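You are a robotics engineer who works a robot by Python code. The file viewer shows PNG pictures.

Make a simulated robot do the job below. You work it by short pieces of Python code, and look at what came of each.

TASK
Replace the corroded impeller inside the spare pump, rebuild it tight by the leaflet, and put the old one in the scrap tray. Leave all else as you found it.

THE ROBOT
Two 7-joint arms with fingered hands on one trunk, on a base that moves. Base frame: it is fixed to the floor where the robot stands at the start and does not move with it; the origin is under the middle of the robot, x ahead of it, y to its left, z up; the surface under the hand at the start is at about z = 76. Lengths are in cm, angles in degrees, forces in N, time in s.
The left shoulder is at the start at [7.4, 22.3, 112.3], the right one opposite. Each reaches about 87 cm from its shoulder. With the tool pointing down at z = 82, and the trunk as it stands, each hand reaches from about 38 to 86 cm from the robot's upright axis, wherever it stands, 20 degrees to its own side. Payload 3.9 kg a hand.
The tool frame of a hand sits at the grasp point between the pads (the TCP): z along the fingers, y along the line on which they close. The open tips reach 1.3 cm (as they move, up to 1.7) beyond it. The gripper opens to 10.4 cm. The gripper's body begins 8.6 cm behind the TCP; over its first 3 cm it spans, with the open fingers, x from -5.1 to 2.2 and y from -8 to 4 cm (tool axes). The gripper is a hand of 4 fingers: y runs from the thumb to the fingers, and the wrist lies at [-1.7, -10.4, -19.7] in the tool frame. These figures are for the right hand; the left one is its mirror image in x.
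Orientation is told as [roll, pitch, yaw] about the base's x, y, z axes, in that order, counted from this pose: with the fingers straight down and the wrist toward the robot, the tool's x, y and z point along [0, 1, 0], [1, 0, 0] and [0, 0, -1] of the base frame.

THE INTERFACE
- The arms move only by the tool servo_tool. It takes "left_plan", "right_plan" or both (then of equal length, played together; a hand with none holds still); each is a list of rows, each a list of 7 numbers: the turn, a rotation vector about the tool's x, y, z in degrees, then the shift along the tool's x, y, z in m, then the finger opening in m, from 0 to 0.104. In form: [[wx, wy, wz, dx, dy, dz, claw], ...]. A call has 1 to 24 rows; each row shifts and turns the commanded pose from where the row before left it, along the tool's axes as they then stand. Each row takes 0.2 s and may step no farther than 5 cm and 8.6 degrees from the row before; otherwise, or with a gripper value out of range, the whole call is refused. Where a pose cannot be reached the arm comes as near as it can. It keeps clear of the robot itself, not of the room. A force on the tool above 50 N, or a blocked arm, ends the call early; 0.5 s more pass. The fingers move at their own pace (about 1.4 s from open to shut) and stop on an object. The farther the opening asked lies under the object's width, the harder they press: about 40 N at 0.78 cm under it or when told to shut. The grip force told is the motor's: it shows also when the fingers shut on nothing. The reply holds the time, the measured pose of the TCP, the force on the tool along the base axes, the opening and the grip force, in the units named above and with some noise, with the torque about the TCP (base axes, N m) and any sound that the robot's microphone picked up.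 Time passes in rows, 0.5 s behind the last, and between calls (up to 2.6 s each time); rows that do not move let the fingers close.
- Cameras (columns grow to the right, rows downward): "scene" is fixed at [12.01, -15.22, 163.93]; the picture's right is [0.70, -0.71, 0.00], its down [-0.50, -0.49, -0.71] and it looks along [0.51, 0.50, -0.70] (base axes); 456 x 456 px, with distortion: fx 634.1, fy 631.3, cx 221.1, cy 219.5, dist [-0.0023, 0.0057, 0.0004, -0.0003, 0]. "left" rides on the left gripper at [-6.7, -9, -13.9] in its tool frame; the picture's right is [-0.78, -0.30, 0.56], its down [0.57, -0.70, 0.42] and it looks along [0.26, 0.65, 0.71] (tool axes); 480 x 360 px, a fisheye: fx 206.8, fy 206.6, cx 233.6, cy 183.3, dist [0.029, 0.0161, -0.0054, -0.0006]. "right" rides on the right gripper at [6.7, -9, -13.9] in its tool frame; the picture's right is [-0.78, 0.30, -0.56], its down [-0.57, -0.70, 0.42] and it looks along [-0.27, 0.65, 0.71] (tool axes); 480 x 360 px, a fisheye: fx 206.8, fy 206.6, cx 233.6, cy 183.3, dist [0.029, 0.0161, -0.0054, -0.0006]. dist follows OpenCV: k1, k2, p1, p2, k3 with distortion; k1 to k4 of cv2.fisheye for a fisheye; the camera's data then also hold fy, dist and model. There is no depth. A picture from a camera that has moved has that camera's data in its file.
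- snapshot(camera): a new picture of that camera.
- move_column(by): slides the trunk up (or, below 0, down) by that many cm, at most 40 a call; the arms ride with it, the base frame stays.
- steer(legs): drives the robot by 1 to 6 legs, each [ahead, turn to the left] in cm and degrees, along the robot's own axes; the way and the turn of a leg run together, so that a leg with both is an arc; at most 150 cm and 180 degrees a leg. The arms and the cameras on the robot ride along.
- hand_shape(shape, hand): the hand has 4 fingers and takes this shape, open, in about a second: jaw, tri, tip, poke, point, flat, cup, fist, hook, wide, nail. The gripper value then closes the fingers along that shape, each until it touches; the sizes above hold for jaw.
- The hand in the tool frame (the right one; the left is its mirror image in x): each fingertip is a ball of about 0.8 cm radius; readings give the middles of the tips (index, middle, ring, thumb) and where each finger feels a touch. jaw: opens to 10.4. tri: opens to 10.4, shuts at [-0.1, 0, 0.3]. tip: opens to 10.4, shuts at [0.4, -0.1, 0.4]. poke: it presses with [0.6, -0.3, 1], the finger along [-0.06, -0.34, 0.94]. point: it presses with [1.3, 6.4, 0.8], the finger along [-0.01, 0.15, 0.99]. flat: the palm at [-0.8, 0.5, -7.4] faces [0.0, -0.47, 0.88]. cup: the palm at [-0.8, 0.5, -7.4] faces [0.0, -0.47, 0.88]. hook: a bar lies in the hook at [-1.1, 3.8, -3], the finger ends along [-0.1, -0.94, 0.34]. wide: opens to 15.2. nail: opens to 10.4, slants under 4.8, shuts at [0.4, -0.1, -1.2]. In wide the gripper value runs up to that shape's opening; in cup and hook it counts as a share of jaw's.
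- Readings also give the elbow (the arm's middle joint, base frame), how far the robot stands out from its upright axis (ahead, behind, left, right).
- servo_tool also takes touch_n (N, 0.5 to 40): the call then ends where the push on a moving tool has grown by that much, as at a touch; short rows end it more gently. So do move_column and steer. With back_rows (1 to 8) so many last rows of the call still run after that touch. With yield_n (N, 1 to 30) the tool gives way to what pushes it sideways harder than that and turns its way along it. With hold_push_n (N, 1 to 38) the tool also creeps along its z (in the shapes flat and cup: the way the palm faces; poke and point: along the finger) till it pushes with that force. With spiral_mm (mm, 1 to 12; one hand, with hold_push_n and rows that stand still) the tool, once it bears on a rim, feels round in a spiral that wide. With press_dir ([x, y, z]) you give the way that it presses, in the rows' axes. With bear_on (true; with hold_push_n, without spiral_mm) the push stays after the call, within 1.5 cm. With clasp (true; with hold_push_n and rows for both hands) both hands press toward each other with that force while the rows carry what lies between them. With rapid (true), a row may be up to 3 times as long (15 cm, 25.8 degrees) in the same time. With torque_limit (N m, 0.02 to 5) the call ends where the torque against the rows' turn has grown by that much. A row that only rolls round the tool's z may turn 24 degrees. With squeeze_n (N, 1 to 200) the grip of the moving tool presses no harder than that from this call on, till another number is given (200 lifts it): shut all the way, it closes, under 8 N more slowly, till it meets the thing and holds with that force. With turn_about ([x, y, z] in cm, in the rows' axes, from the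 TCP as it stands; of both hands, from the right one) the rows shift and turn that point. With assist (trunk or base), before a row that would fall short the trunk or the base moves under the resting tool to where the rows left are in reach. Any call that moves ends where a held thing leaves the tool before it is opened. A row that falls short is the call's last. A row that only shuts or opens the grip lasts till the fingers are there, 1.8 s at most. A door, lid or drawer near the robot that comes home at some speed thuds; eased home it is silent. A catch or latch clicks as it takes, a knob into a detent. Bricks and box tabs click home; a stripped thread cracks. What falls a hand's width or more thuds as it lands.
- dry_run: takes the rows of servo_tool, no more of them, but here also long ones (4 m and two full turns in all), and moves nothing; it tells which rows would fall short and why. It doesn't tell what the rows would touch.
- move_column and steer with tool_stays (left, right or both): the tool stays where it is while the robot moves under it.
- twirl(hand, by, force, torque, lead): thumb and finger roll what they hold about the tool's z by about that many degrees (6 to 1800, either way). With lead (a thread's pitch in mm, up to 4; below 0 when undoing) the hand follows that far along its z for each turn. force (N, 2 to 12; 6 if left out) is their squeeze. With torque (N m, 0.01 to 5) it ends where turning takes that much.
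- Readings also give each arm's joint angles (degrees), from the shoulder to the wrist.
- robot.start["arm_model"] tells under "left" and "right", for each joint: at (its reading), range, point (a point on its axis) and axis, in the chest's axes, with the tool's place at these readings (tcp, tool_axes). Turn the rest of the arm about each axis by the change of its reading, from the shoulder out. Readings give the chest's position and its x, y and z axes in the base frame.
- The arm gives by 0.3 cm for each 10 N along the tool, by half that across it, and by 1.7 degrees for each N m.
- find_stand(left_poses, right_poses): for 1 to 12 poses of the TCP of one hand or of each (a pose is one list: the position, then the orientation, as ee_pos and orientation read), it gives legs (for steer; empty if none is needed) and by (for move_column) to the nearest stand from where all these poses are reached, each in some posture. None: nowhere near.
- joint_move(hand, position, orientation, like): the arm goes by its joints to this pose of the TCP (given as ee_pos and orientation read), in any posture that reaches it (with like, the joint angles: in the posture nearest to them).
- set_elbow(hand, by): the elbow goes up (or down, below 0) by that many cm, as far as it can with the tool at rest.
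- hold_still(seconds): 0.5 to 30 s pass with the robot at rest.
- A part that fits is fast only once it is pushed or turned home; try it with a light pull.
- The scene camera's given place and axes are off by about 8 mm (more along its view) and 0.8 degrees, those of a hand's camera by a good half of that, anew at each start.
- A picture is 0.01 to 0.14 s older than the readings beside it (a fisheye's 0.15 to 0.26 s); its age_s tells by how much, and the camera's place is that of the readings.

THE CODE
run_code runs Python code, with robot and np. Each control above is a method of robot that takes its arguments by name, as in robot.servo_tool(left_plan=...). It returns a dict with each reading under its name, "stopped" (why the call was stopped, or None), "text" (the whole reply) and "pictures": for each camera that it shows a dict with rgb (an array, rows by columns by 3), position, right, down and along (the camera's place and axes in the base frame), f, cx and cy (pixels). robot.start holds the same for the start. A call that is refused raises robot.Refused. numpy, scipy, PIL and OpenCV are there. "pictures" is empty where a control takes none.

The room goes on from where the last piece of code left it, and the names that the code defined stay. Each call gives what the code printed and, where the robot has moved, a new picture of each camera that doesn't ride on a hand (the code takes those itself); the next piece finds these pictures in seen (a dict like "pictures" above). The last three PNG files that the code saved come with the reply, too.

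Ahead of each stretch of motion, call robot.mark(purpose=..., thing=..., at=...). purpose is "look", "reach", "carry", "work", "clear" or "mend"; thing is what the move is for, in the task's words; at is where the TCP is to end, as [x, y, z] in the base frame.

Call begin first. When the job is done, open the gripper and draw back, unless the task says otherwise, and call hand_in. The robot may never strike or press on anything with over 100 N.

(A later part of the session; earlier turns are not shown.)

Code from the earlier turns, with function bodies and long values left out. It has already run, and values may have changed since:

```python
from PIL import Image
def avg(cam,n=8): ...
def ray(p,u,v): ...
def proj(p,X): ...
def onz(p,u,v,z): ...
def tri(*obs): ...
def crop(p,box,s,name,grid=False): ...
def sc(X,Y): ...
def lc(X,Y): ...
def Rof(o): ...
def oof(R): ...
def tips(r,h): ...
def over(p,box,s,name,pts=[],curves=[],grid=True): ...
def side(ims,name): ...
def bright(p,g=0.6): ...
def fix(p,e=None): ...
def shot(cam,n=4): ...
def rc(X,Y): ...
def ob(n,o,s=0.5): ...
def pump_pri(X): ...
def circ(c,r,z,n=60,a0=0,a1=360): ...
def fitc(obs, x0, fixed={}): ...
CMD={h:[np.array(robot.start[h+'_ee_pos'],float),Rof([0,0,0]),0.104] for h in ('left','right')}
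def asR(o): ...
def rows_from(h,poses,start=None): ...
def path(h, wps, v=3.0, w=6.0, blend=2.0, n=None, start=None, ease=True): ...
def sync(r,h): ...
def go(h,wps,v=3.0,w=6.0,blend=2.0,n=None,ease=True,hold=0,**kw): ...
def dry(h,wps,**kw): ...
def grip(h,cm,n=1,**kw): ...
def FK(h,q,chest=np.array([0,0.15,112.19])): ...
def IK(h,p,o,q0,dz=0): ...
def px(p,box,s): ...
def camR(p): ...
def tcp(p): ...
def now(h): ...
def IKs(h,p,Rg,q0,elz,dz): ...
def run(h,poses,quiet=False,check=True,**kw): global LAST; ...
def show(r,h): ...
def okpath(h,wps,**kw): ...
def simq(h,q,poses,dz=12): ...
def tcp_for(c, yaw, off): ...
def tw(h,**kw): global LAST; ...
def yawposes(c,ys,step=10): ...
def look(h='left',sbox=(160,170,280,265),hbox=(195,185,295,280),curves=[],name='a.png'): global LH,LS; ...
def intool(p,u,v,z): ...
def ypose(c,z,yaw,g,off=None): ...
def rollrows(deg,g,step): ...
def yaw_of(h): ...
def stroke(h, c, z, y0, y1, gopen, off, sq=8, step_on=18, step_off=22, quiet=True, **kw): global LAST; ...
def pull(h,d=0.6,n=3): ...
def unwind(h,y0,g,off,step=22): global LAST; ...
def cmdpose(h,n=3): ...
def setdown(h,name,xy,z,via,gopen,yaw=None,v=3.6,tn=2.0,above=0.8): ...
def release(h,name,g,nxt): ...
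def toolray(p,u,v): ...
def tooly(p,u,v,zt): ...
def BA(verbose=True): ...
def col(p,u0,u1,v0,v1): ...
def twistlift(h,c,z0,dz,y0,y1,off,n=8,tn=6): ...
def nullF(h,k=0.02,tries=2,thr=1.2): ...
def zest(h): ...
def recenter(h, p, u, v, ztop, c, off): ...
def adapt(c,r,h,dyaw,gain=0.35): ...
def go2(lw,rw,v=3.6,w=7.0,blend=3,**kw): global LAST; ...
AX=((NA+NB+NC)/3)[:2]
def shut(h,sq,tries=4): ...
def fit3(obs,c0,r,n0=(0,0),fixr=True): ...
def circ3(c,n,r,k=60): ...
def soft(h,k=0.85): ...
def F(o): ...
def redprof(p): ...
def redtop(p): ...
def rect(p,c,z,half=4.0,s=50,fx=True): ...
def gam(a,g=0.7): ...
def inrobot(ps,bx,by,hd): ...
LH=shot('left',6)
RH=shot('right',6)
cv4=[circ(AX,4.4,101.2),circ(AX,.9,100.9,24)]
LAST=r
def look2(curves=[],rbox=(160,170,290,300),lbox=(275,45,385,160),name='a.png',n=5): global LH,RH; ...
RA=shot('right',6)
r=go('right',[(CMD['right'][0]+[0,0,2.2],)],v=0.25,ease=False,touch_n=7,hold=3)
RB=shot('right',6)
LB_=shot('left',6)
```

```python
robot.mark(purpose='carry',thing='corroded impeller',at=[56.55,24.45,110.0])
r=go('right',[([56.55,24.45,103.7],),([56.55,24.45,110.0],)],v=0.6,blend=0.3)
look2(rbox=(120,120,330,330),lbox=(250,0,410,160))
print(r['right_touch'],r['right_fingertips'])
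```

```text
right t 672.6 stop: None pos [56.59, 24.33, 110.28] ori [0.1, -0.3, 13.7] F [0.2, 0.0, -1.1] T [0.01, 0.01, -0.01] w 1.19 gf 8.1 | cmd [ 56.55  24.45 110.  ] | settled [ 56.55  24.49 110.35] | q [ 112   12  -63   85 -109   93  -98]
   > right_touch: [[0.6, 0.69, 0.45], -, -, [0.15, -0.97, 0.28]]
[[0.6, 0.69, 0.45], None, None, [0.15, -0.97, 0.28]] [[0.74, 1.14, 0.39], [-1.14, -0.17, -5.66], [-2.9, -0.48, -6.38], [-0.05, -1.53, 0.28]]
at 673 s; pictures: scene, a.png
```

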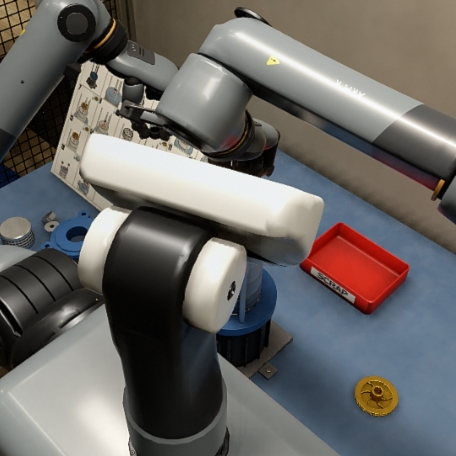

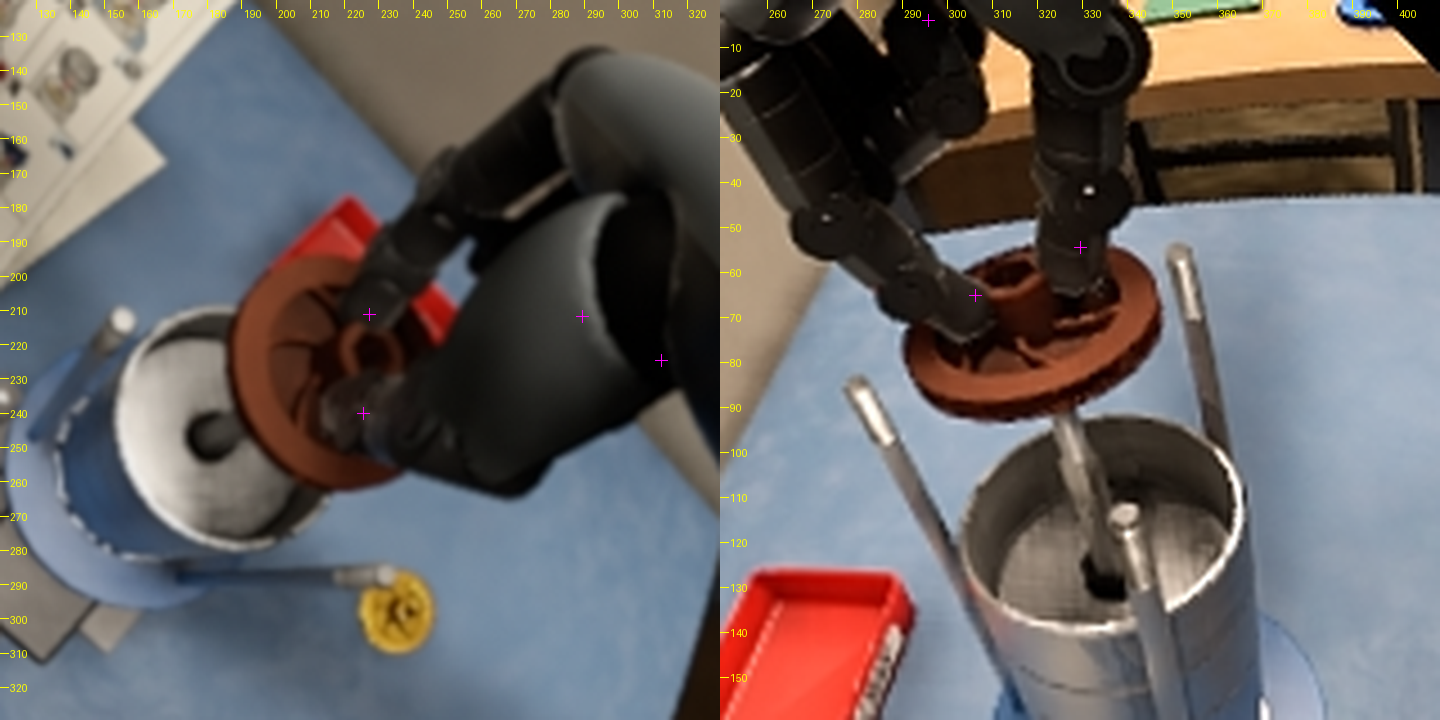

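```python
ROLD=RH; LOLD=LH
robot.mark(purpose='carry',thing='corroded impeller to the scrap tray',at=[82.7,18.0,78.2])
r=go('right',[([59,22.5,111.0],14),([71,19.5,109.5],20),([81.5,18,92],30),([82.7,18.0,83.0],30)],v=2.6,blend=4)
RH=shot('right',4); LH=shot('left',4)
side([over(fix(RH),(100,80,380,360),720/280,None,pts=tips(LAST,'right')),over(fix(LH),(180,60,380,260),720/200,None,pts=tips(LAST,'right'))],'a.png')
```

```text
right t 676.8 stop: None pos [82.92, 18.05, 83.31] ori [0.1, -0.1, 29.7] F [-0.8, 1.5, -1.7] T [0.0, -0.02, -0.01] w 1.18 gf 8.3 | cmd [82.7 18.  83. ] | settled [82.8  18.21 83.42] | q [  80    9  -76   46 -116   47 -150]
   > right_touch: [[0.64, 0.7, 0.42], -, -, [0.25, -0.9, 0.3]]
at 677 s; pictures: scene, a.png
```

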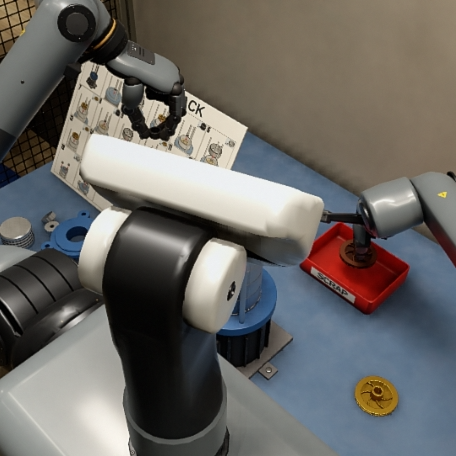

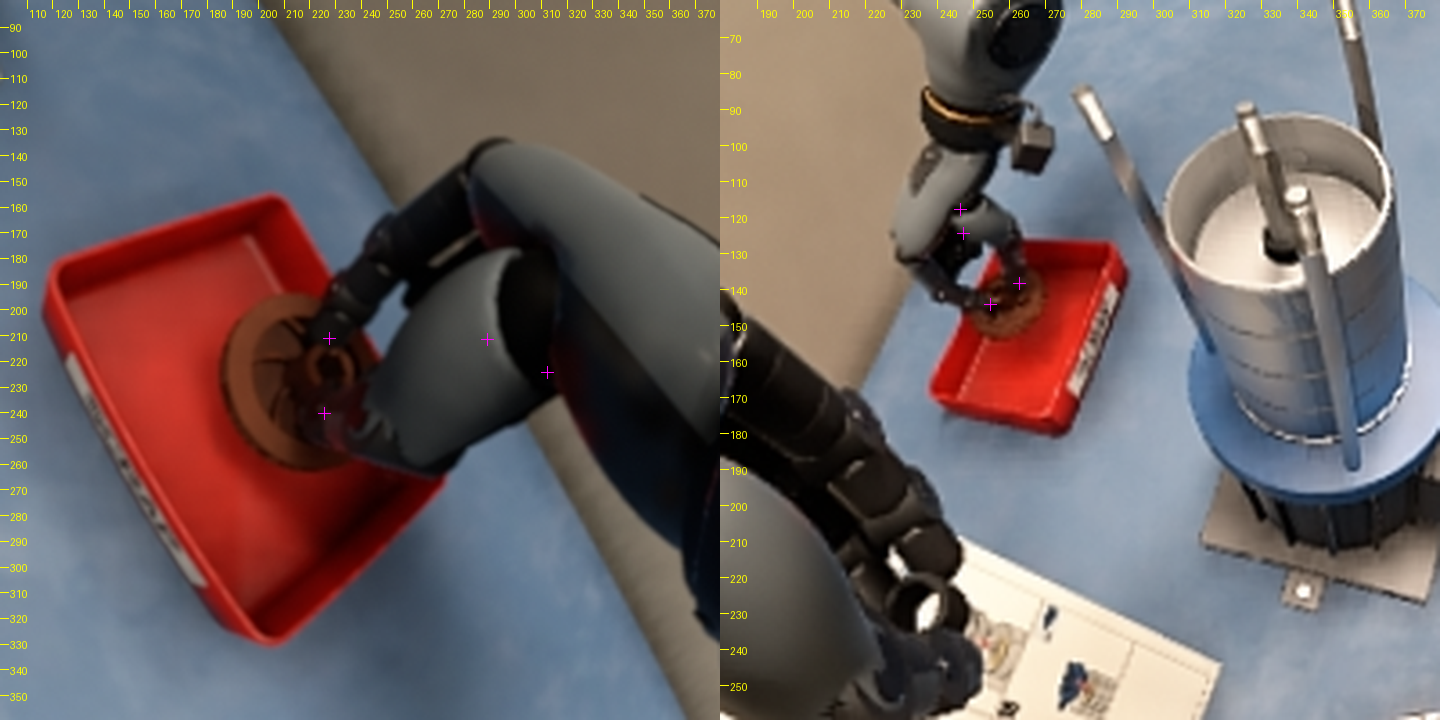

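```python
r=go('right',[([82.7,18.0,78.6],)],v=1.6)
r=go('right',[([82.7,18.0,76.9],)],v=0.25,ease=False,touch_n=2.0)
RH=shot('right',4); LH=shot('left',4)
side([over(fix(RH),(100,80,380,360),720/280,None,pts=tips(LAST,'right')),over(fix(LH),(210,100,310,200),720/100,None,pts=tips(LAST,'right'))],'a.png')
```

```text
right t 678.0 stop: None pos [82.61, 17.96, 78.87] ori [0.1, -0.1, 29.6] F [0.5, -1.0, -1.3] T [-0.02, -0.01, 0.05] w 1.18 gf 8.1 | cmd [82.7 18.  78.6] | settled [82.83 17.95 79.01] | q [  76    5  -77   40 -117   42 -151]
   > right_touch: [[0.54, 0.73, 0.45], -, -, [0.17, -0.89, 0.26]]
right t 679.2 stop: stopped in row 4 (right hand): the force on the tool changed by as much as was asked; the commanded pose now lies on the row's line, as far along as the tool got pos [82.65, 17.81, 78.48] ori [0.1, -0.2, 29.6] F [-0.1, -0.7, -0.5] T [-0.03, 0.03, 0.01] w 1.18 gf 8.1 | cmd [82.65 17.81 78.48] | settled [82.7  17.97 78.6 ] | q [  76    5  -78   40 -116   42 -151]
   > right_touch: [[0.62, 0.69, 0.34], -, -, [0.2, -0.89, 0.31]]
   > stopped in row 4 (right hand): the force on the tool changed by as much as was asked; the commanded pose now lies on the row's line, as far along as the tool got
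at 679 s; pictures: scene, a.png
```

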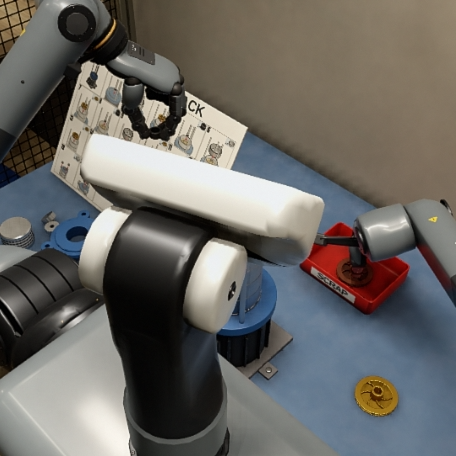

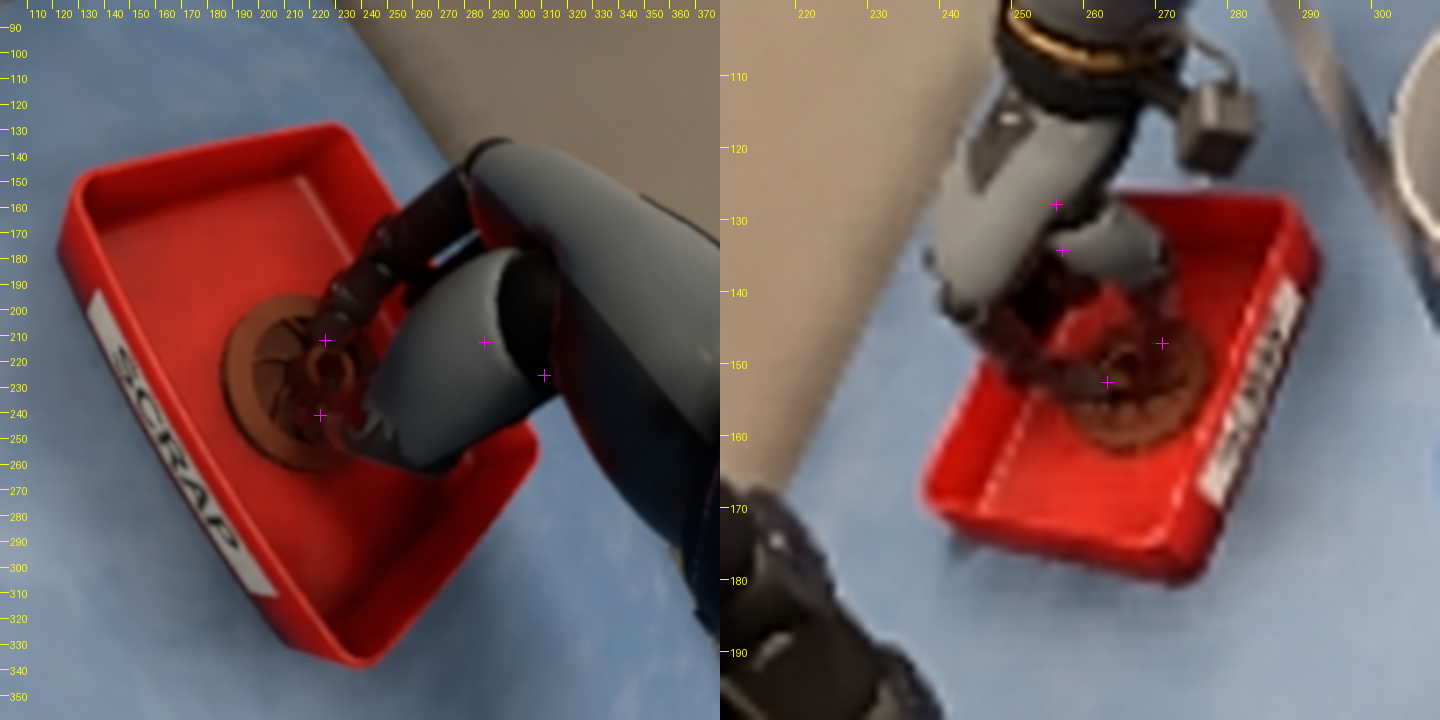

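```python
robot.mark(purpose='clear',thing='corroded impeller',at=[82.7,18.0,84.0])
r=grip('right',2.9,quiet=True)
NEWC=np.array([64.68,1.26]); OFFT=(0.42,-0.15)
t=tcp_for(NEWC,14,OFFT); print(t)
robot.mark(purpose='reach',thing='new impeller',at=[float(t[0]),float(t[1]),78.0])
r=go('right',[([82.6,17.9,84.5],30),([74,9,87],22),([t[0],t[1],84],14),([t[0],t[1],80.6],14)],v=3.2,blend=2.5)
RH=shot('right',5); LH=shot('left',4)
side([over(fix(RH),(150,170,290,310),720/140,None,pts=tips(LAST,'right'),curves=[circ(NEWC,0.9,77.9),circ(NEWC,3.3,77.0)]),over(fix(LH),(210,100,310,200),720/100,None,pts=tips(LAST,'right'))],'a.png')
```

```text
[64.93  0.89]
right t 683.8 stop: None pos [64.9, 0.92, 80.47] ori [0.1, 0.0, 14.1] F [0.9, -0.9, 0.1] T [0.0, 0.0, 0.03] w 2.89 gf 0.0 | cmd [64.93  0.89 80.6 ] | settled [65.03  1.2  80.61] | q [  74   46  -86  114 -141   66  -97]
at 684 s; pictures: scene, a.png
```

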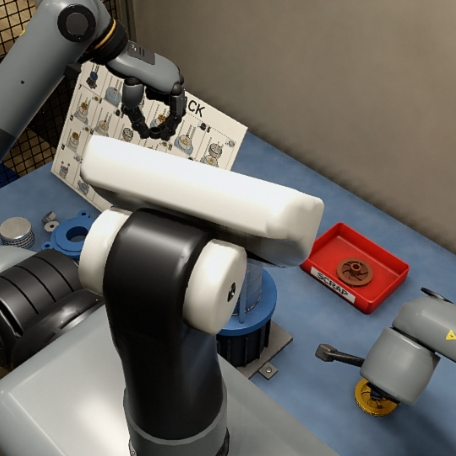

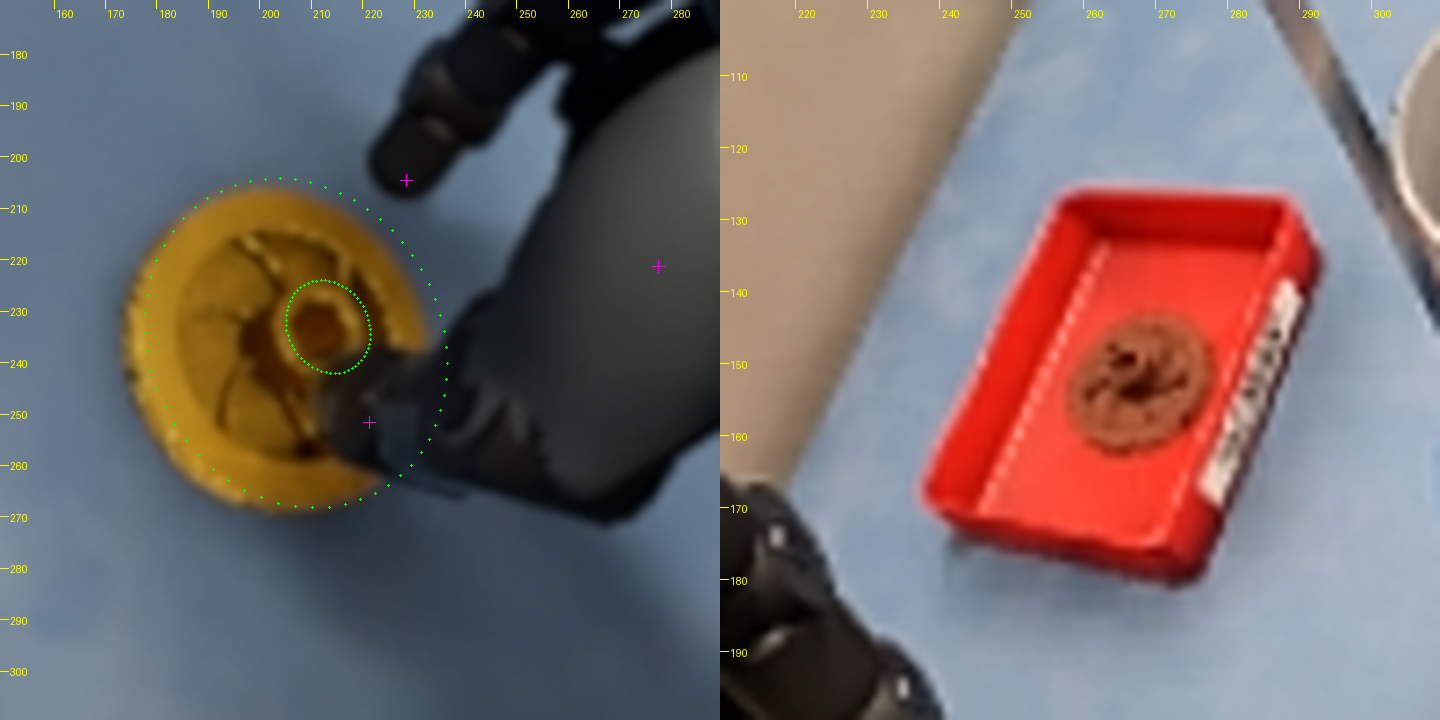

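```python
RN1=shot('right',12)
c1=onz(fix(RN1),212.0,234.0,77.9); print(c1)
a=rect(RN1,c1,77.9,half=1.5,s=160)
c0=onz(fix(ROLD),228,222,110.25); print(c0)
b=rect(ROLD,c0,110.25,half=1.5,s=160)
def st(a):
    a=a.astype(float); g=a.sum(2); lo,hi=np.percentile(g,1),np.percentile(g,99)
    return np.clip((g-lo)/(hi-lo),0,1)**0.7*255
Image.fromarray(np.vstack([np.hstack([a,b]),np.repeat(np.hstack([st(a),st(b)])[...,None],3,2).astype(np.uint8)])).save('a.png')
a=rect(RN1,c1,77.0,half=4,s=70); b=rect(ROLD,c0,110.25-0.9,half=4,s=70)
Image.fromarray(np.hstack([a,np.clip(b*1.6,0,255).astype(np.uint8)])).save('b.png')
```

```text
[64.48  1.32 77.9 ]
[ 56.47  24.76 110.25]
at 684 s; pictures: a.png, b.png
```

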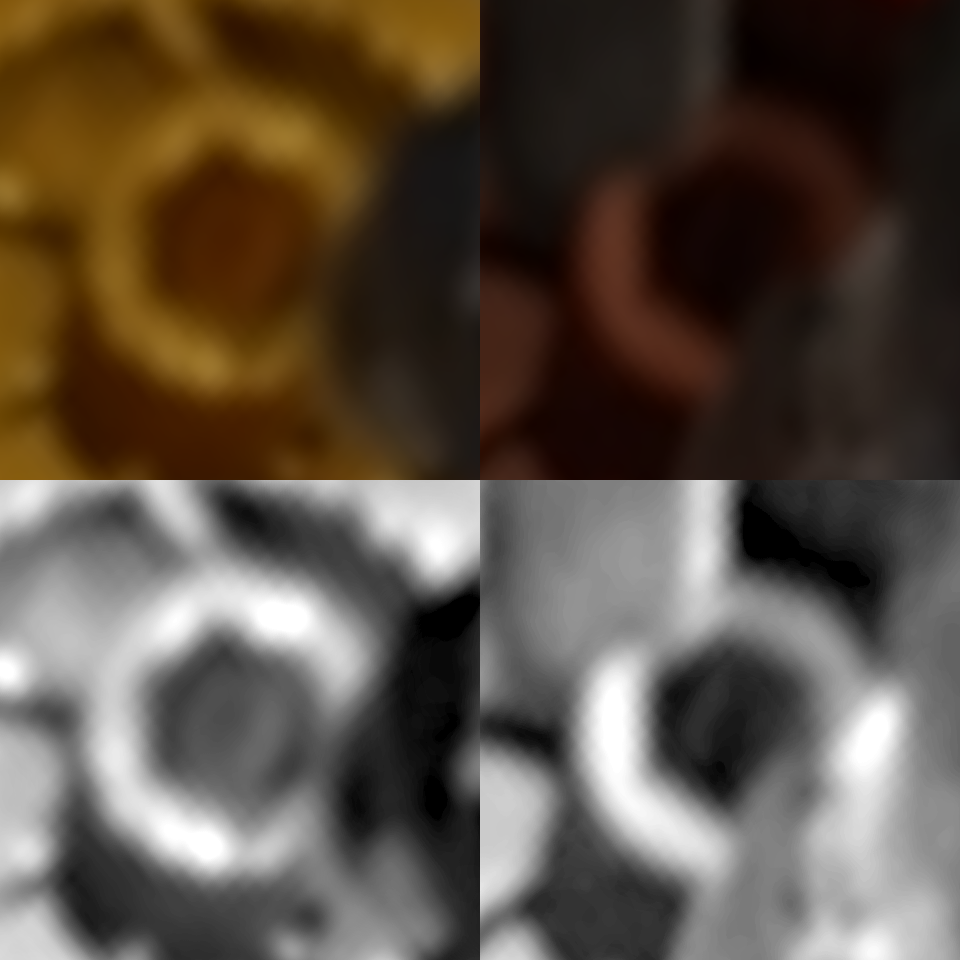

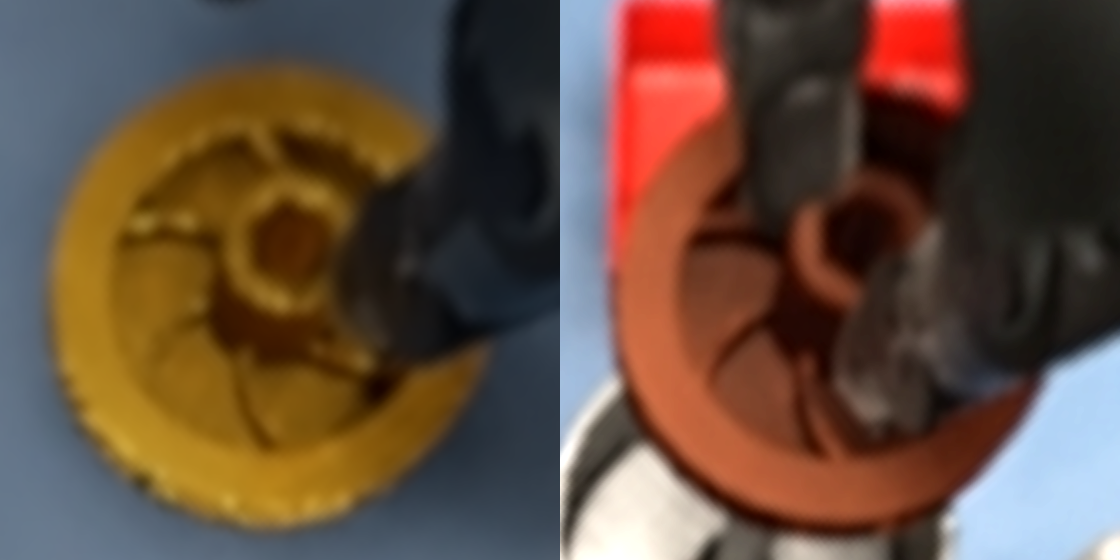

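```python
uv=proj(fix(RN1),np.array([[c1[0]-0.02,c1[1]+0.04,77.9]]))[0]; print(uv)
NEWC=np.array([64.5,1.35])
recenter('right',RN1,uv[0],uv[1],77.9,NEWC,OFFT)
t=tcp_for(NEWC,14,OFFT); print(t)
r=go('right',[([t[0],t[1],79.6],14),([t[0],t[1],78.6],14)],v=0.8,blend=0.5)
r=go('right',[([t[0],t[1],77.4],14)],v=0.2,ease=False,touch_n=2.0)
RH=shot('right',6)
print(tooly(RH,228,222,0.0))
side([over(fix(RH),(170,170,290,290),6,None,pts=tips(LAST,'right')),over(fix(ROLD),(170,170,290,290),6,None)],'a.png')
```

```text
[211.59 233.85]
in tool [ 0.31 -0.56  2.64] tcp by sight [65.11  1.19] cmd [64.93  0.89 80.6 ] read [64.9, 0.92, 80.47]
[64.75  0.98]
right t 685.1 stop: None pos [64.63, 0.83, 78.43] ori [0.0, -0.1, 14.1] F [0.9, -0.5, -0.8] T [-0.01, 0.03, -0.01] w 2.89 gf 0.0 | cmd [64.75  0.98 78.6 ] | settled [64.55  0.9  78.59] | q [  72   45  -87  113 -144   65  -95]
right t 686.4 stop: stopped in row 4 (right hand): the force on the tool changed by as much as was asked; the commanded pose now lies on the row's line, as far along as the tool got pos [64.58, 0.76, 78.03] ori [0.1, 0.0, 14.1] F [0.0, -0.1, -0.1] T [-0.01, -0.03, -0.02] w 2.9 gf 0.0 | cmd [64.58  0.76 78.03] | settled [64.6   0.85 78.04] | q [  72   45  -88  113 -145   65  -95]
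   > right_touch: [-, -, -, [0.45, -2.8, 1.26]]
   > stopped in row 4 (right hand): the force on the tool changed by as much as was asked; the commanded pose now lies on the row's line, as far along as the tool got
[ 0.33 -0.08  0.  ]
at 686 s; pictures: scene, a.png
```

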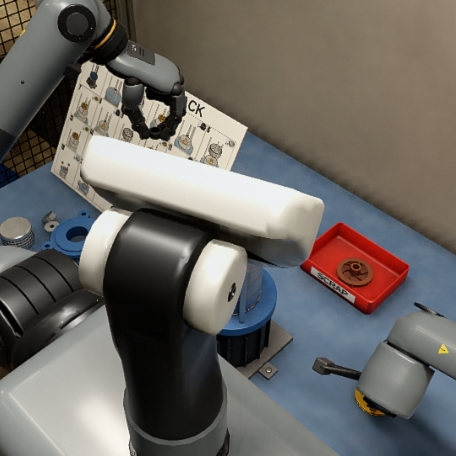

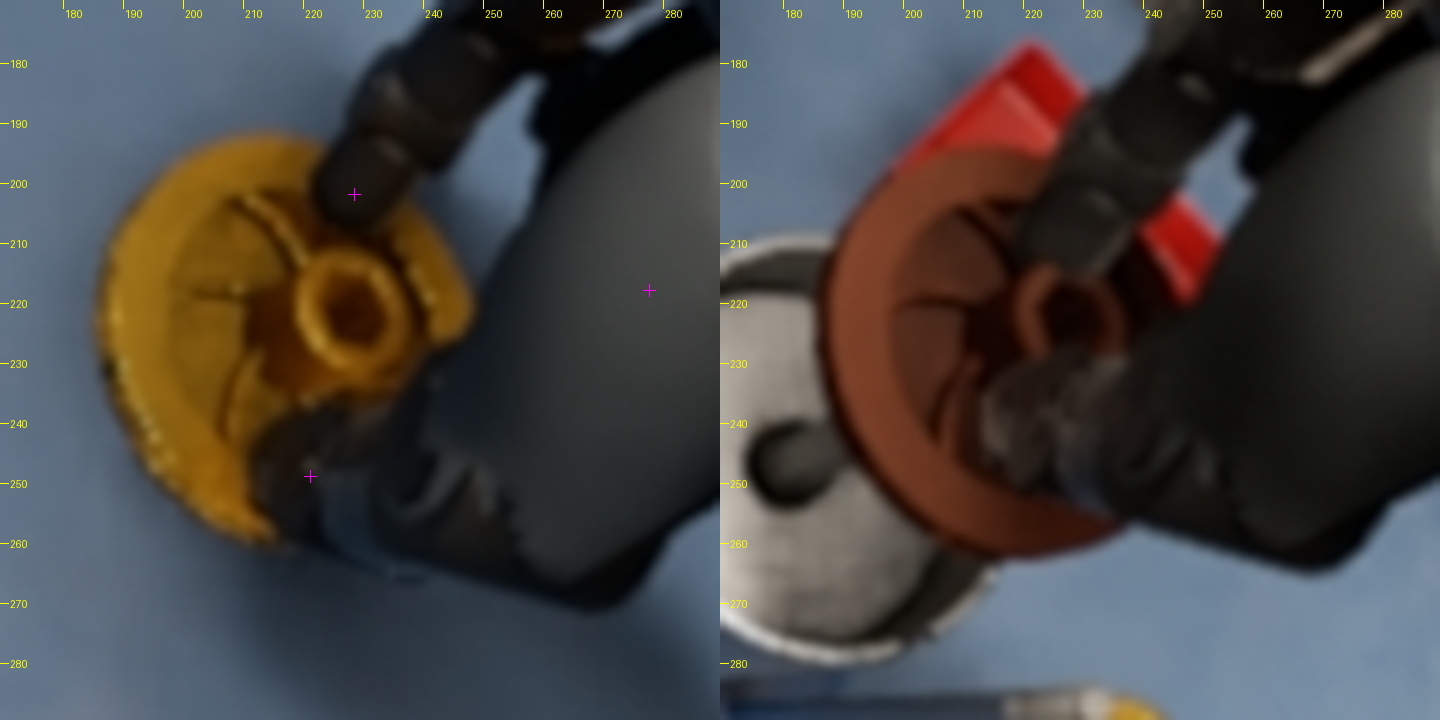

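```python
r=shut('right',8)
RH=shot('right',8)
side([over(fix(RH),(170,170,290,290),6,None,pts=tips(LAST,'right')),over(fix(ROLD),(170,170,290,290),6,None)],'a.png')
```

```text
right t 687.7 stop: None pos [64.63, 0.77, 78.01] ori [0.1, -0.1, 14.1] F [-0.2, 0.3, 0.4] T [-0.01, 0.05, 0.0] w 1.18 gf 8.5 | cmd [64.58  0.76 78.03] | settled [64.65  0.86 78.03] | q [  72   45  -88  113 -145   65  -95]
   > right_mean force: [-0.31, 0.08, 1.17]
   > right_touch: [[0.62, 0.84, 0.39], -, -, [0.21, -1.01, 0.48]]
   tips [[0.81, 1.31, 0.36], [-1.1, -0.43, -4.84], [-2.87, -0.74, -5.68], [-0.07, -1.44, 0.33]]
at 688 s; pictures: scene, a.png
```

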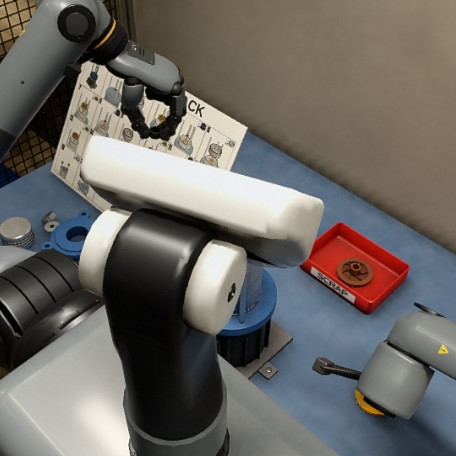

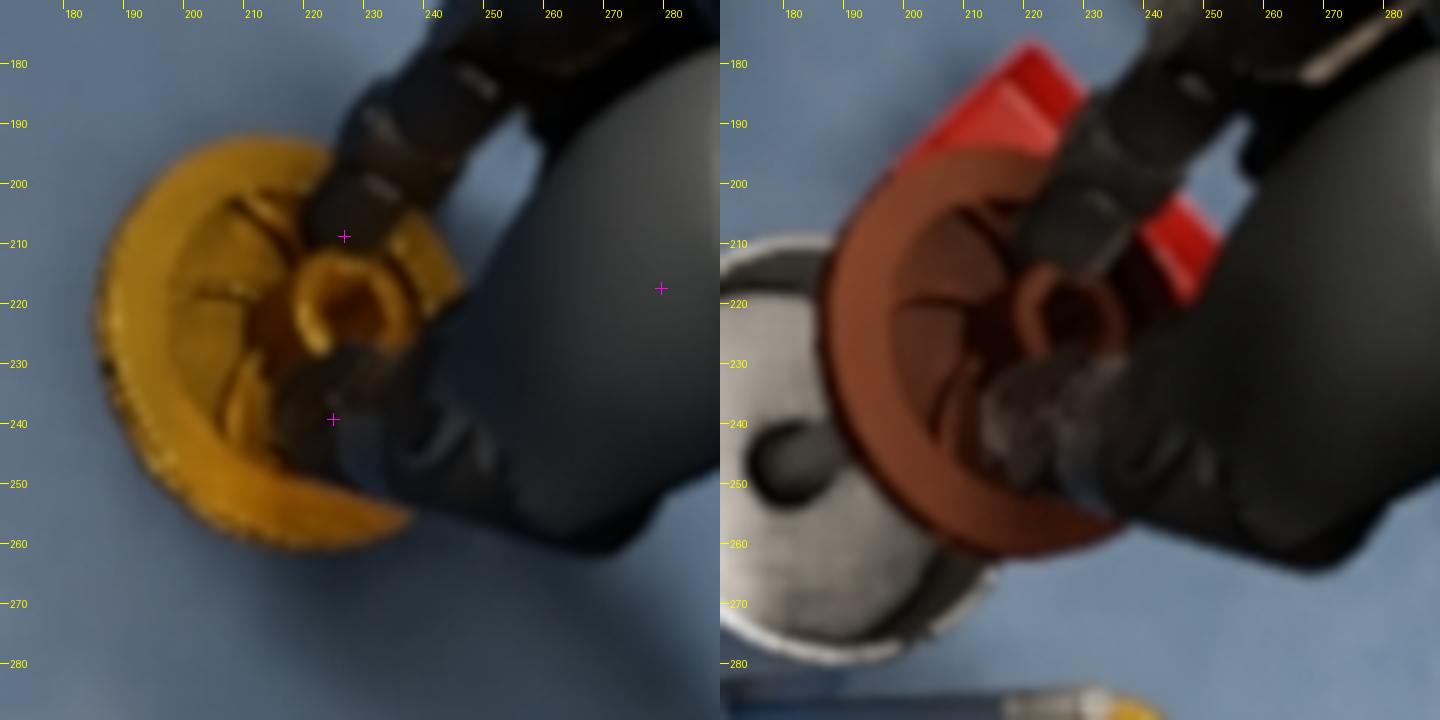

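```python
RNG=RH
robot.mark(purpose='carry',thing='new impeller onto the pump shaft',at=[56.55,24.4,101.0])
r=go('right',[([64.6,0.8,79.6],14)],v=0.7)
r=go('right',[([64.6,1.5,88],14),([63,8.5,107],14),([59.5,17.5,111.5],14),([56.6,24.2,111],14),([56.55,24.4,109.2],14)],v=2.6,blend=3)
RH=shot('right',8); LH=shot('left',8)
side([over(fix(RH),(160,170,290,300),720/130,None),over(fix(LH),(275,35,385,145),720/110,None,curves=[np.array([[AX[0],AX[1],z] for z in np.arange(100,110,0.5)])])],'a.png')
```

```text
right t 688.8 stop: None pos [64.65, 0.78, 79.5] ori [-0.2, 0.3, 14.0] F [1.0, -0.4, -1.4] T [-0.01, -0.03, 0.01] w 1.14 gf 8.1 | cmd [64.6  0.8 79.6] | settled [64.54  0.87 79.76] | q [  73   46  -87  114 -142   66  -96]
   > right_touch: [[0.62, 0.85, 0.41], -, -, [0.11, -0.86, 0.29]]
right t 690.0 stop: stopped in row 4 (right hand): the held thing left the tool; the commanded pose is now the measured one pos [64.91, 1.32, 84.94] ori [-0.2, 0.3, 14.0] F [0.1, -0.4, -0.7] T [0.0, 0.02, -0.03] w 0.0 gf 4.1 | cmd [64.91  1.32 84.94] | settled [64.8   1.35 85.1 ] | q [  78   48  -83  117 -135   69  -99]
   > stopped in row 4 (right hand): the held thing left the tool; the commanded pose is now the measured one
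at 690 s; pictures: scene, a.png
```

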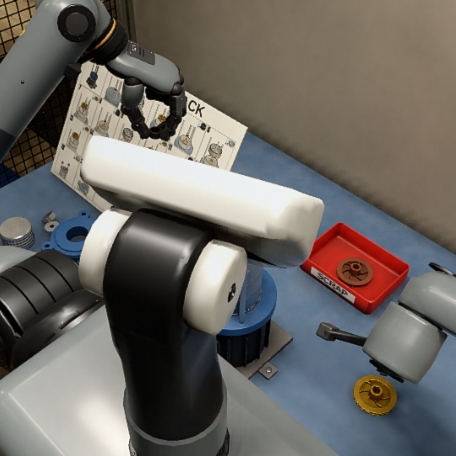

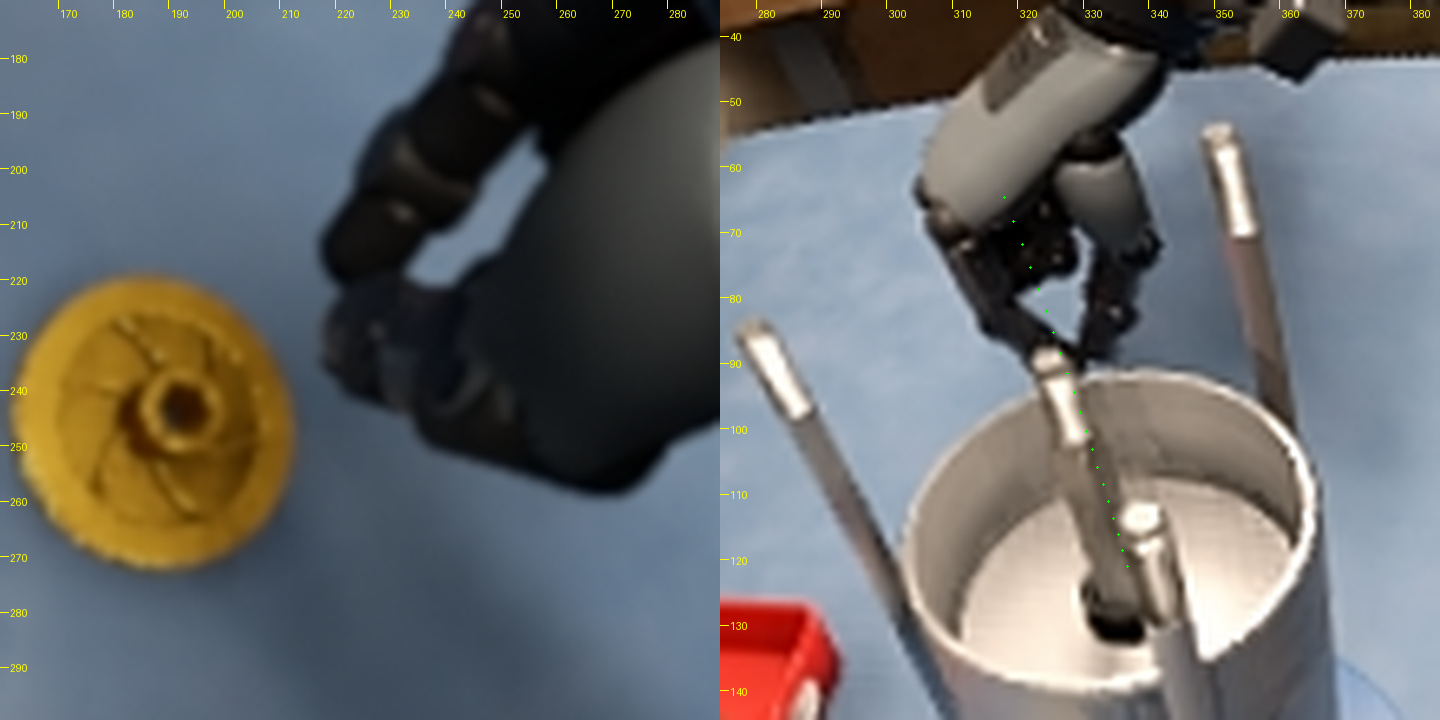

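```python
RN2=RH
c2=onz(fix(RN2),192.3,243.6,77.9); print(c2)
robot.mark(purpose='mend',thing='new impeller',at=[64.7,1.0,77.0])
r=robot.hand_shape(shape='nail',hand='right'); LAST=r; CMD['right'][2]=0.104
print(r['right_fingertips'],r['right_grip_width'])
soft('right')
t=tcp_for(c2,14,(0.4,-0.1)); print(t)
r=go('right',[([t[0],t[1],80.6],14,2.8)],n=6,hold=2)
print(r['right_fingertips'])
RH=shot('right',8); LH=shot('left',8)
side([over(fix(RH),(150,150,310,310),720/160,None,pts=tips(LAST,'right')),over(fix(LH),(295,45,385,135),720/90,None,pts=tips(LAST,'right'))],'a.png')
```

```text
[64.1   1.44 77.9 ]
[[1.22, 5.25, 0.53], [-1.15, -0.23, -4.54], [-3.07, -0.66, -5.35], [0.07, -5.56, 0.24]] 9.37
[64.29  1.08]
right t 693.1 stop: None pos [64.26, 1.02, 80.37] ori [0.0, -0.1, 14.3] F [1.1, 0.1, 0.7] T [-0.02, 0.03, -0.01] w 2.98 gf 6.6 | cmd [64.29  1.08 80.6 ] | settled [64.23  1.17 80.53] | q [  74   46  -86  115 -142   67  -96]
   > right_mean force: [-0.14, -0.13, -0.32]
[[0.9, 2.07, -1.26], [-1.11, -0.43, -4.59], [-3.02, -0.81, -5.39], [0.05, -2.38, -1.31]]
at 693 s; pictures: scene, a.png
```

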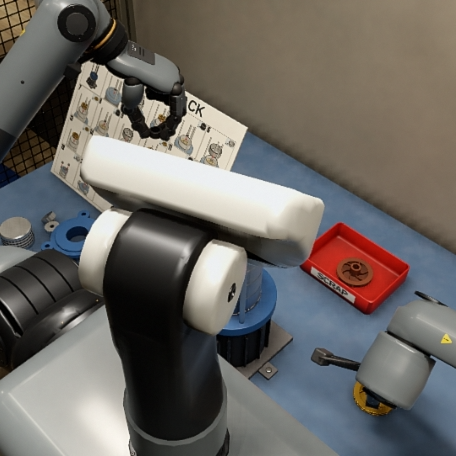

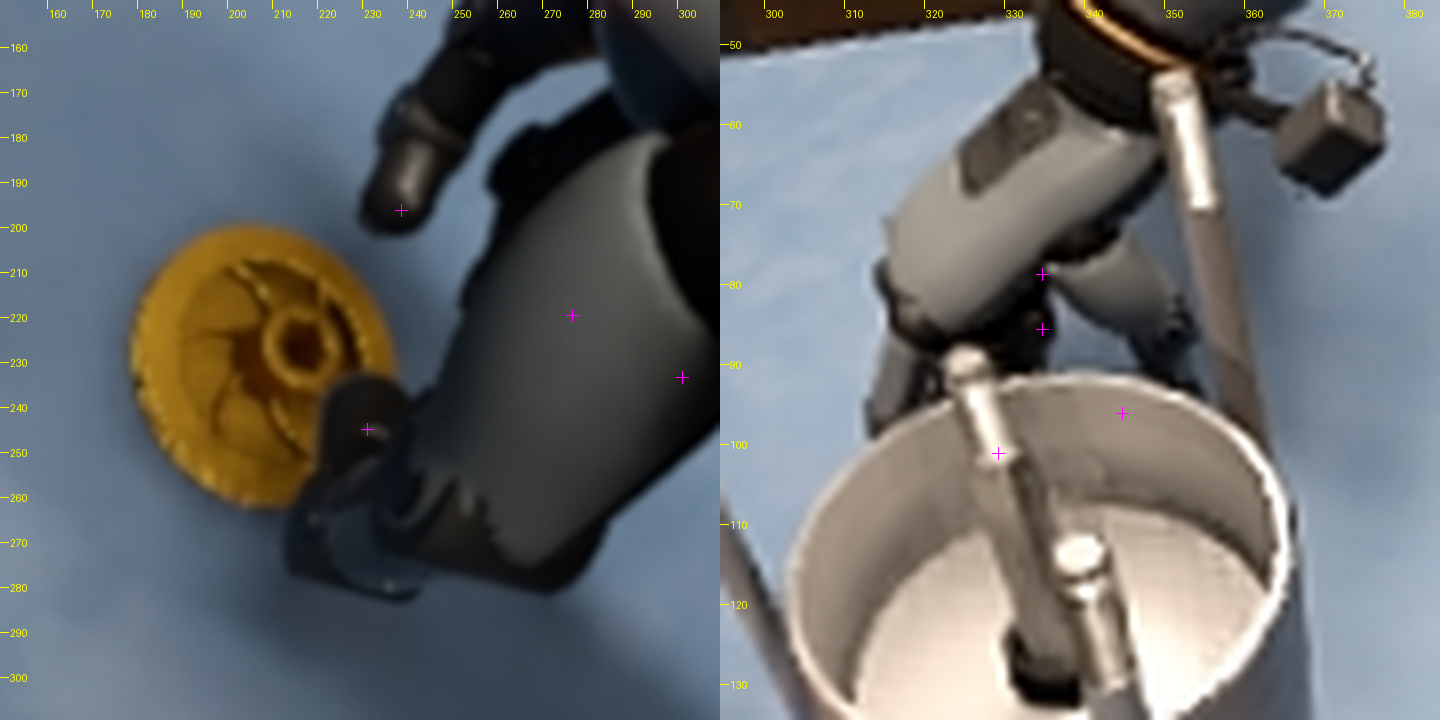

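```python
RN3=shot('right',12)
over(fix(RN3),(170,140,290,300),6,'a.png',pts=tips(LAST,'right'))
print('hub',tooly(RN3,216.8,226.5,zest('right')-77.9))
def toolx(p,u,v,x):
    o,d=toolray(p,u,v); return o+d*(x-o[0])/d[0]
for nm,u,v,x in [('thumb low corner near',213,276,0.9),('thumb knuckle',228,268,0.05),('thumb tip',230,240,0.05),('index knuckle',243,176,1.0),('index tip',237,195,0.9)]:
    print(nm,toolx(RN3,u,v,x))
c3=onz(fix(RN3),216.8,226.5,77.9)
a=rect(RN3,c3,77.9,half=1.5,s=160); 
c2=onz(fix(RN2),192.3,243.6,77.9); b=rect(RN2,c2,77.9,half=1.5,s=160)
Image.fromarray(np.vstack([np.hstack([a,b]),np.repeat(np.hstack([st(a),st(b)])[...,None],3,2).astype(np.uint8)])).save('b.png')
```

```text
hub [0.14 0.38 2.55]
thumb low corner near [ 0.9  -5.56 -2.23]
thumb knuckle [ 0.05 -4.56 -2.19]
thumb tip [ 0.05 -2.   -1.  ]
index knuckle [ 1.    4.56 -0.94]
index tip [ 0.9   2.12 -1.02]
at 693 s; pictures: a.png, b.png
```

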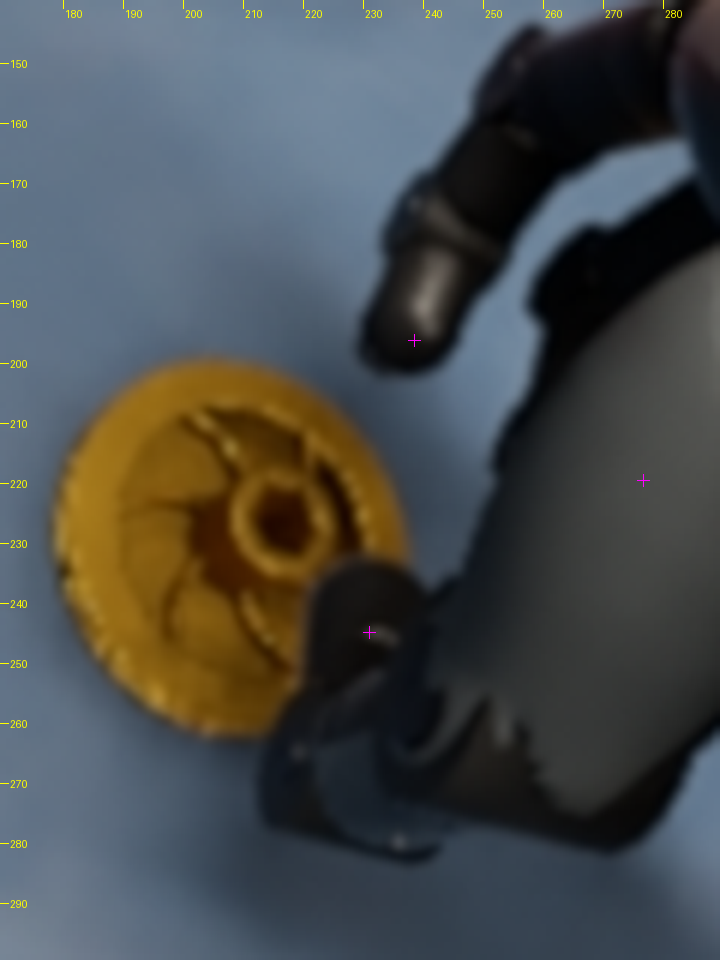

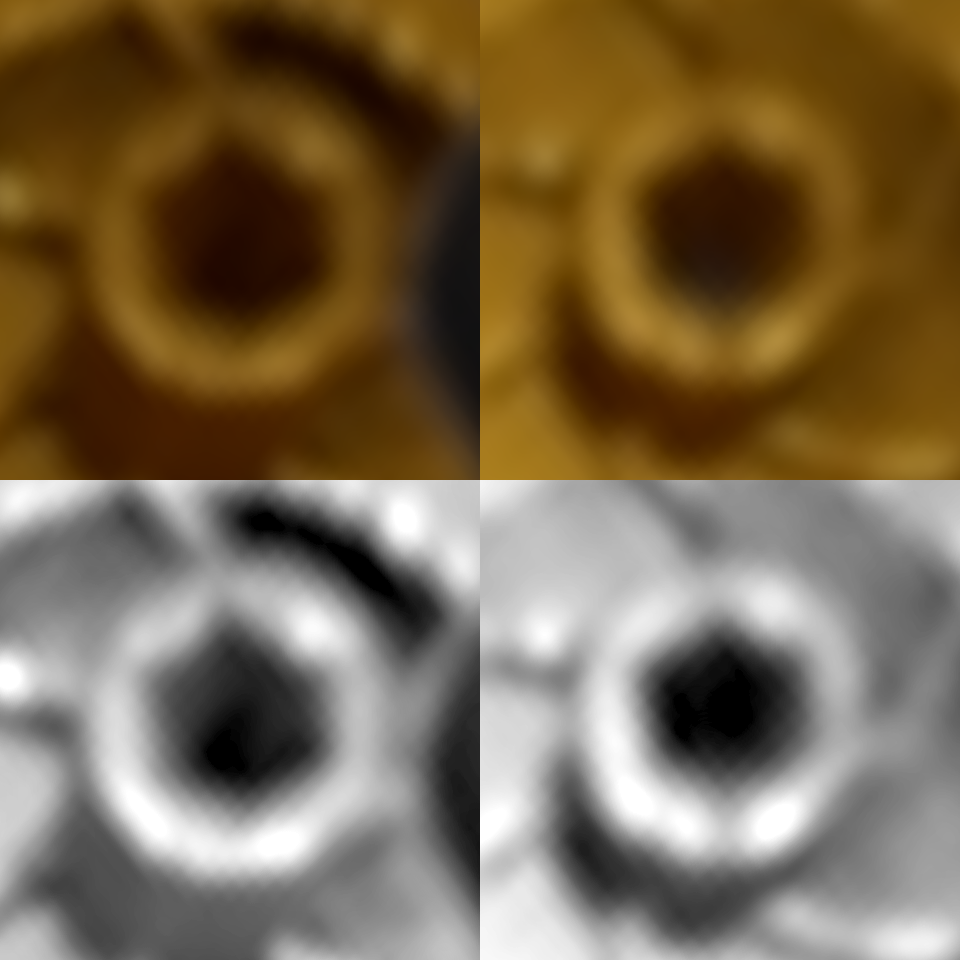

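```python
NEWC=np.array([64.4,1.4]); OFFN=(0.45,-0.13)
recenter('right',RN3,216.8,226.6,77.9,NEWC,OFFN)
t=tcp_for(NEWC,14,OFFN); print(t)
r=go('right',[([t[0],t[1],79.2],14),([t[0],t[1],77.0],14)],v=1.0,blend=0.5)
r=go('right',[([t[0],t[1],75.6],14)],v=0.2,ease=False,touch_n=3.0)
RH=shot('right',6); print(r['right_fingertips'])
over(fix(RH),(180,150,300,290),6,'a.png',pts=tips(LAST,'right'))
```

```text
in tool [0.14 0.37 2.55] tcp by sight [64.07  1.18] cmd [64.29  1.08 80.6 ] read [64.26, 1.02, 80.37]
[64.64  0.99]
right t 694.6 stop: None pos [64.94, 0.7, 76.76] ori [0.0, -0.1, 14.3] F [-0.2, -0.2, 0.6] T [0.04, -0.03, 0.0] w 2.89 gf 0.0 | cmd [64.64  0.99 77.  ] | settled [64.87  0.81 76.99] | q [  71   44  -89  111 -146   64  -95]
right t 696.1 stop: stopped in row 5 (right hand): the force on the tool changed by as much as was asked; the commanded pose now lies on the row's line, as far along as the tool got pos [64.94, 0.73, 76.2] ori [0.0, -0.2, 14.2] F [0.5, 0.7, 0.6] T [0.01, -0.06, 0.03] w 2.89 gf 0.1 | cmd [64.94  0.73 76.2 ] | settled [64.88  0.85 76.38] | q [  70   43  -89  111 -147   64  -95]
   > right_touch: [[1.1, 1.77, -0.24], -, -, -]
   > stopped in row 5 (right hand): the force on the tool changed by as much as was asked; the commanded pose now lies on the row's line, as far along as the tool got
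[[0.87, 2.09, -1.23], [-1.13, -0.34, -4.57], [-3.01, -0.77, -5.41], [0.11, -2.26, -1.25]]
at 696 s; pictures: scene, a.png
```

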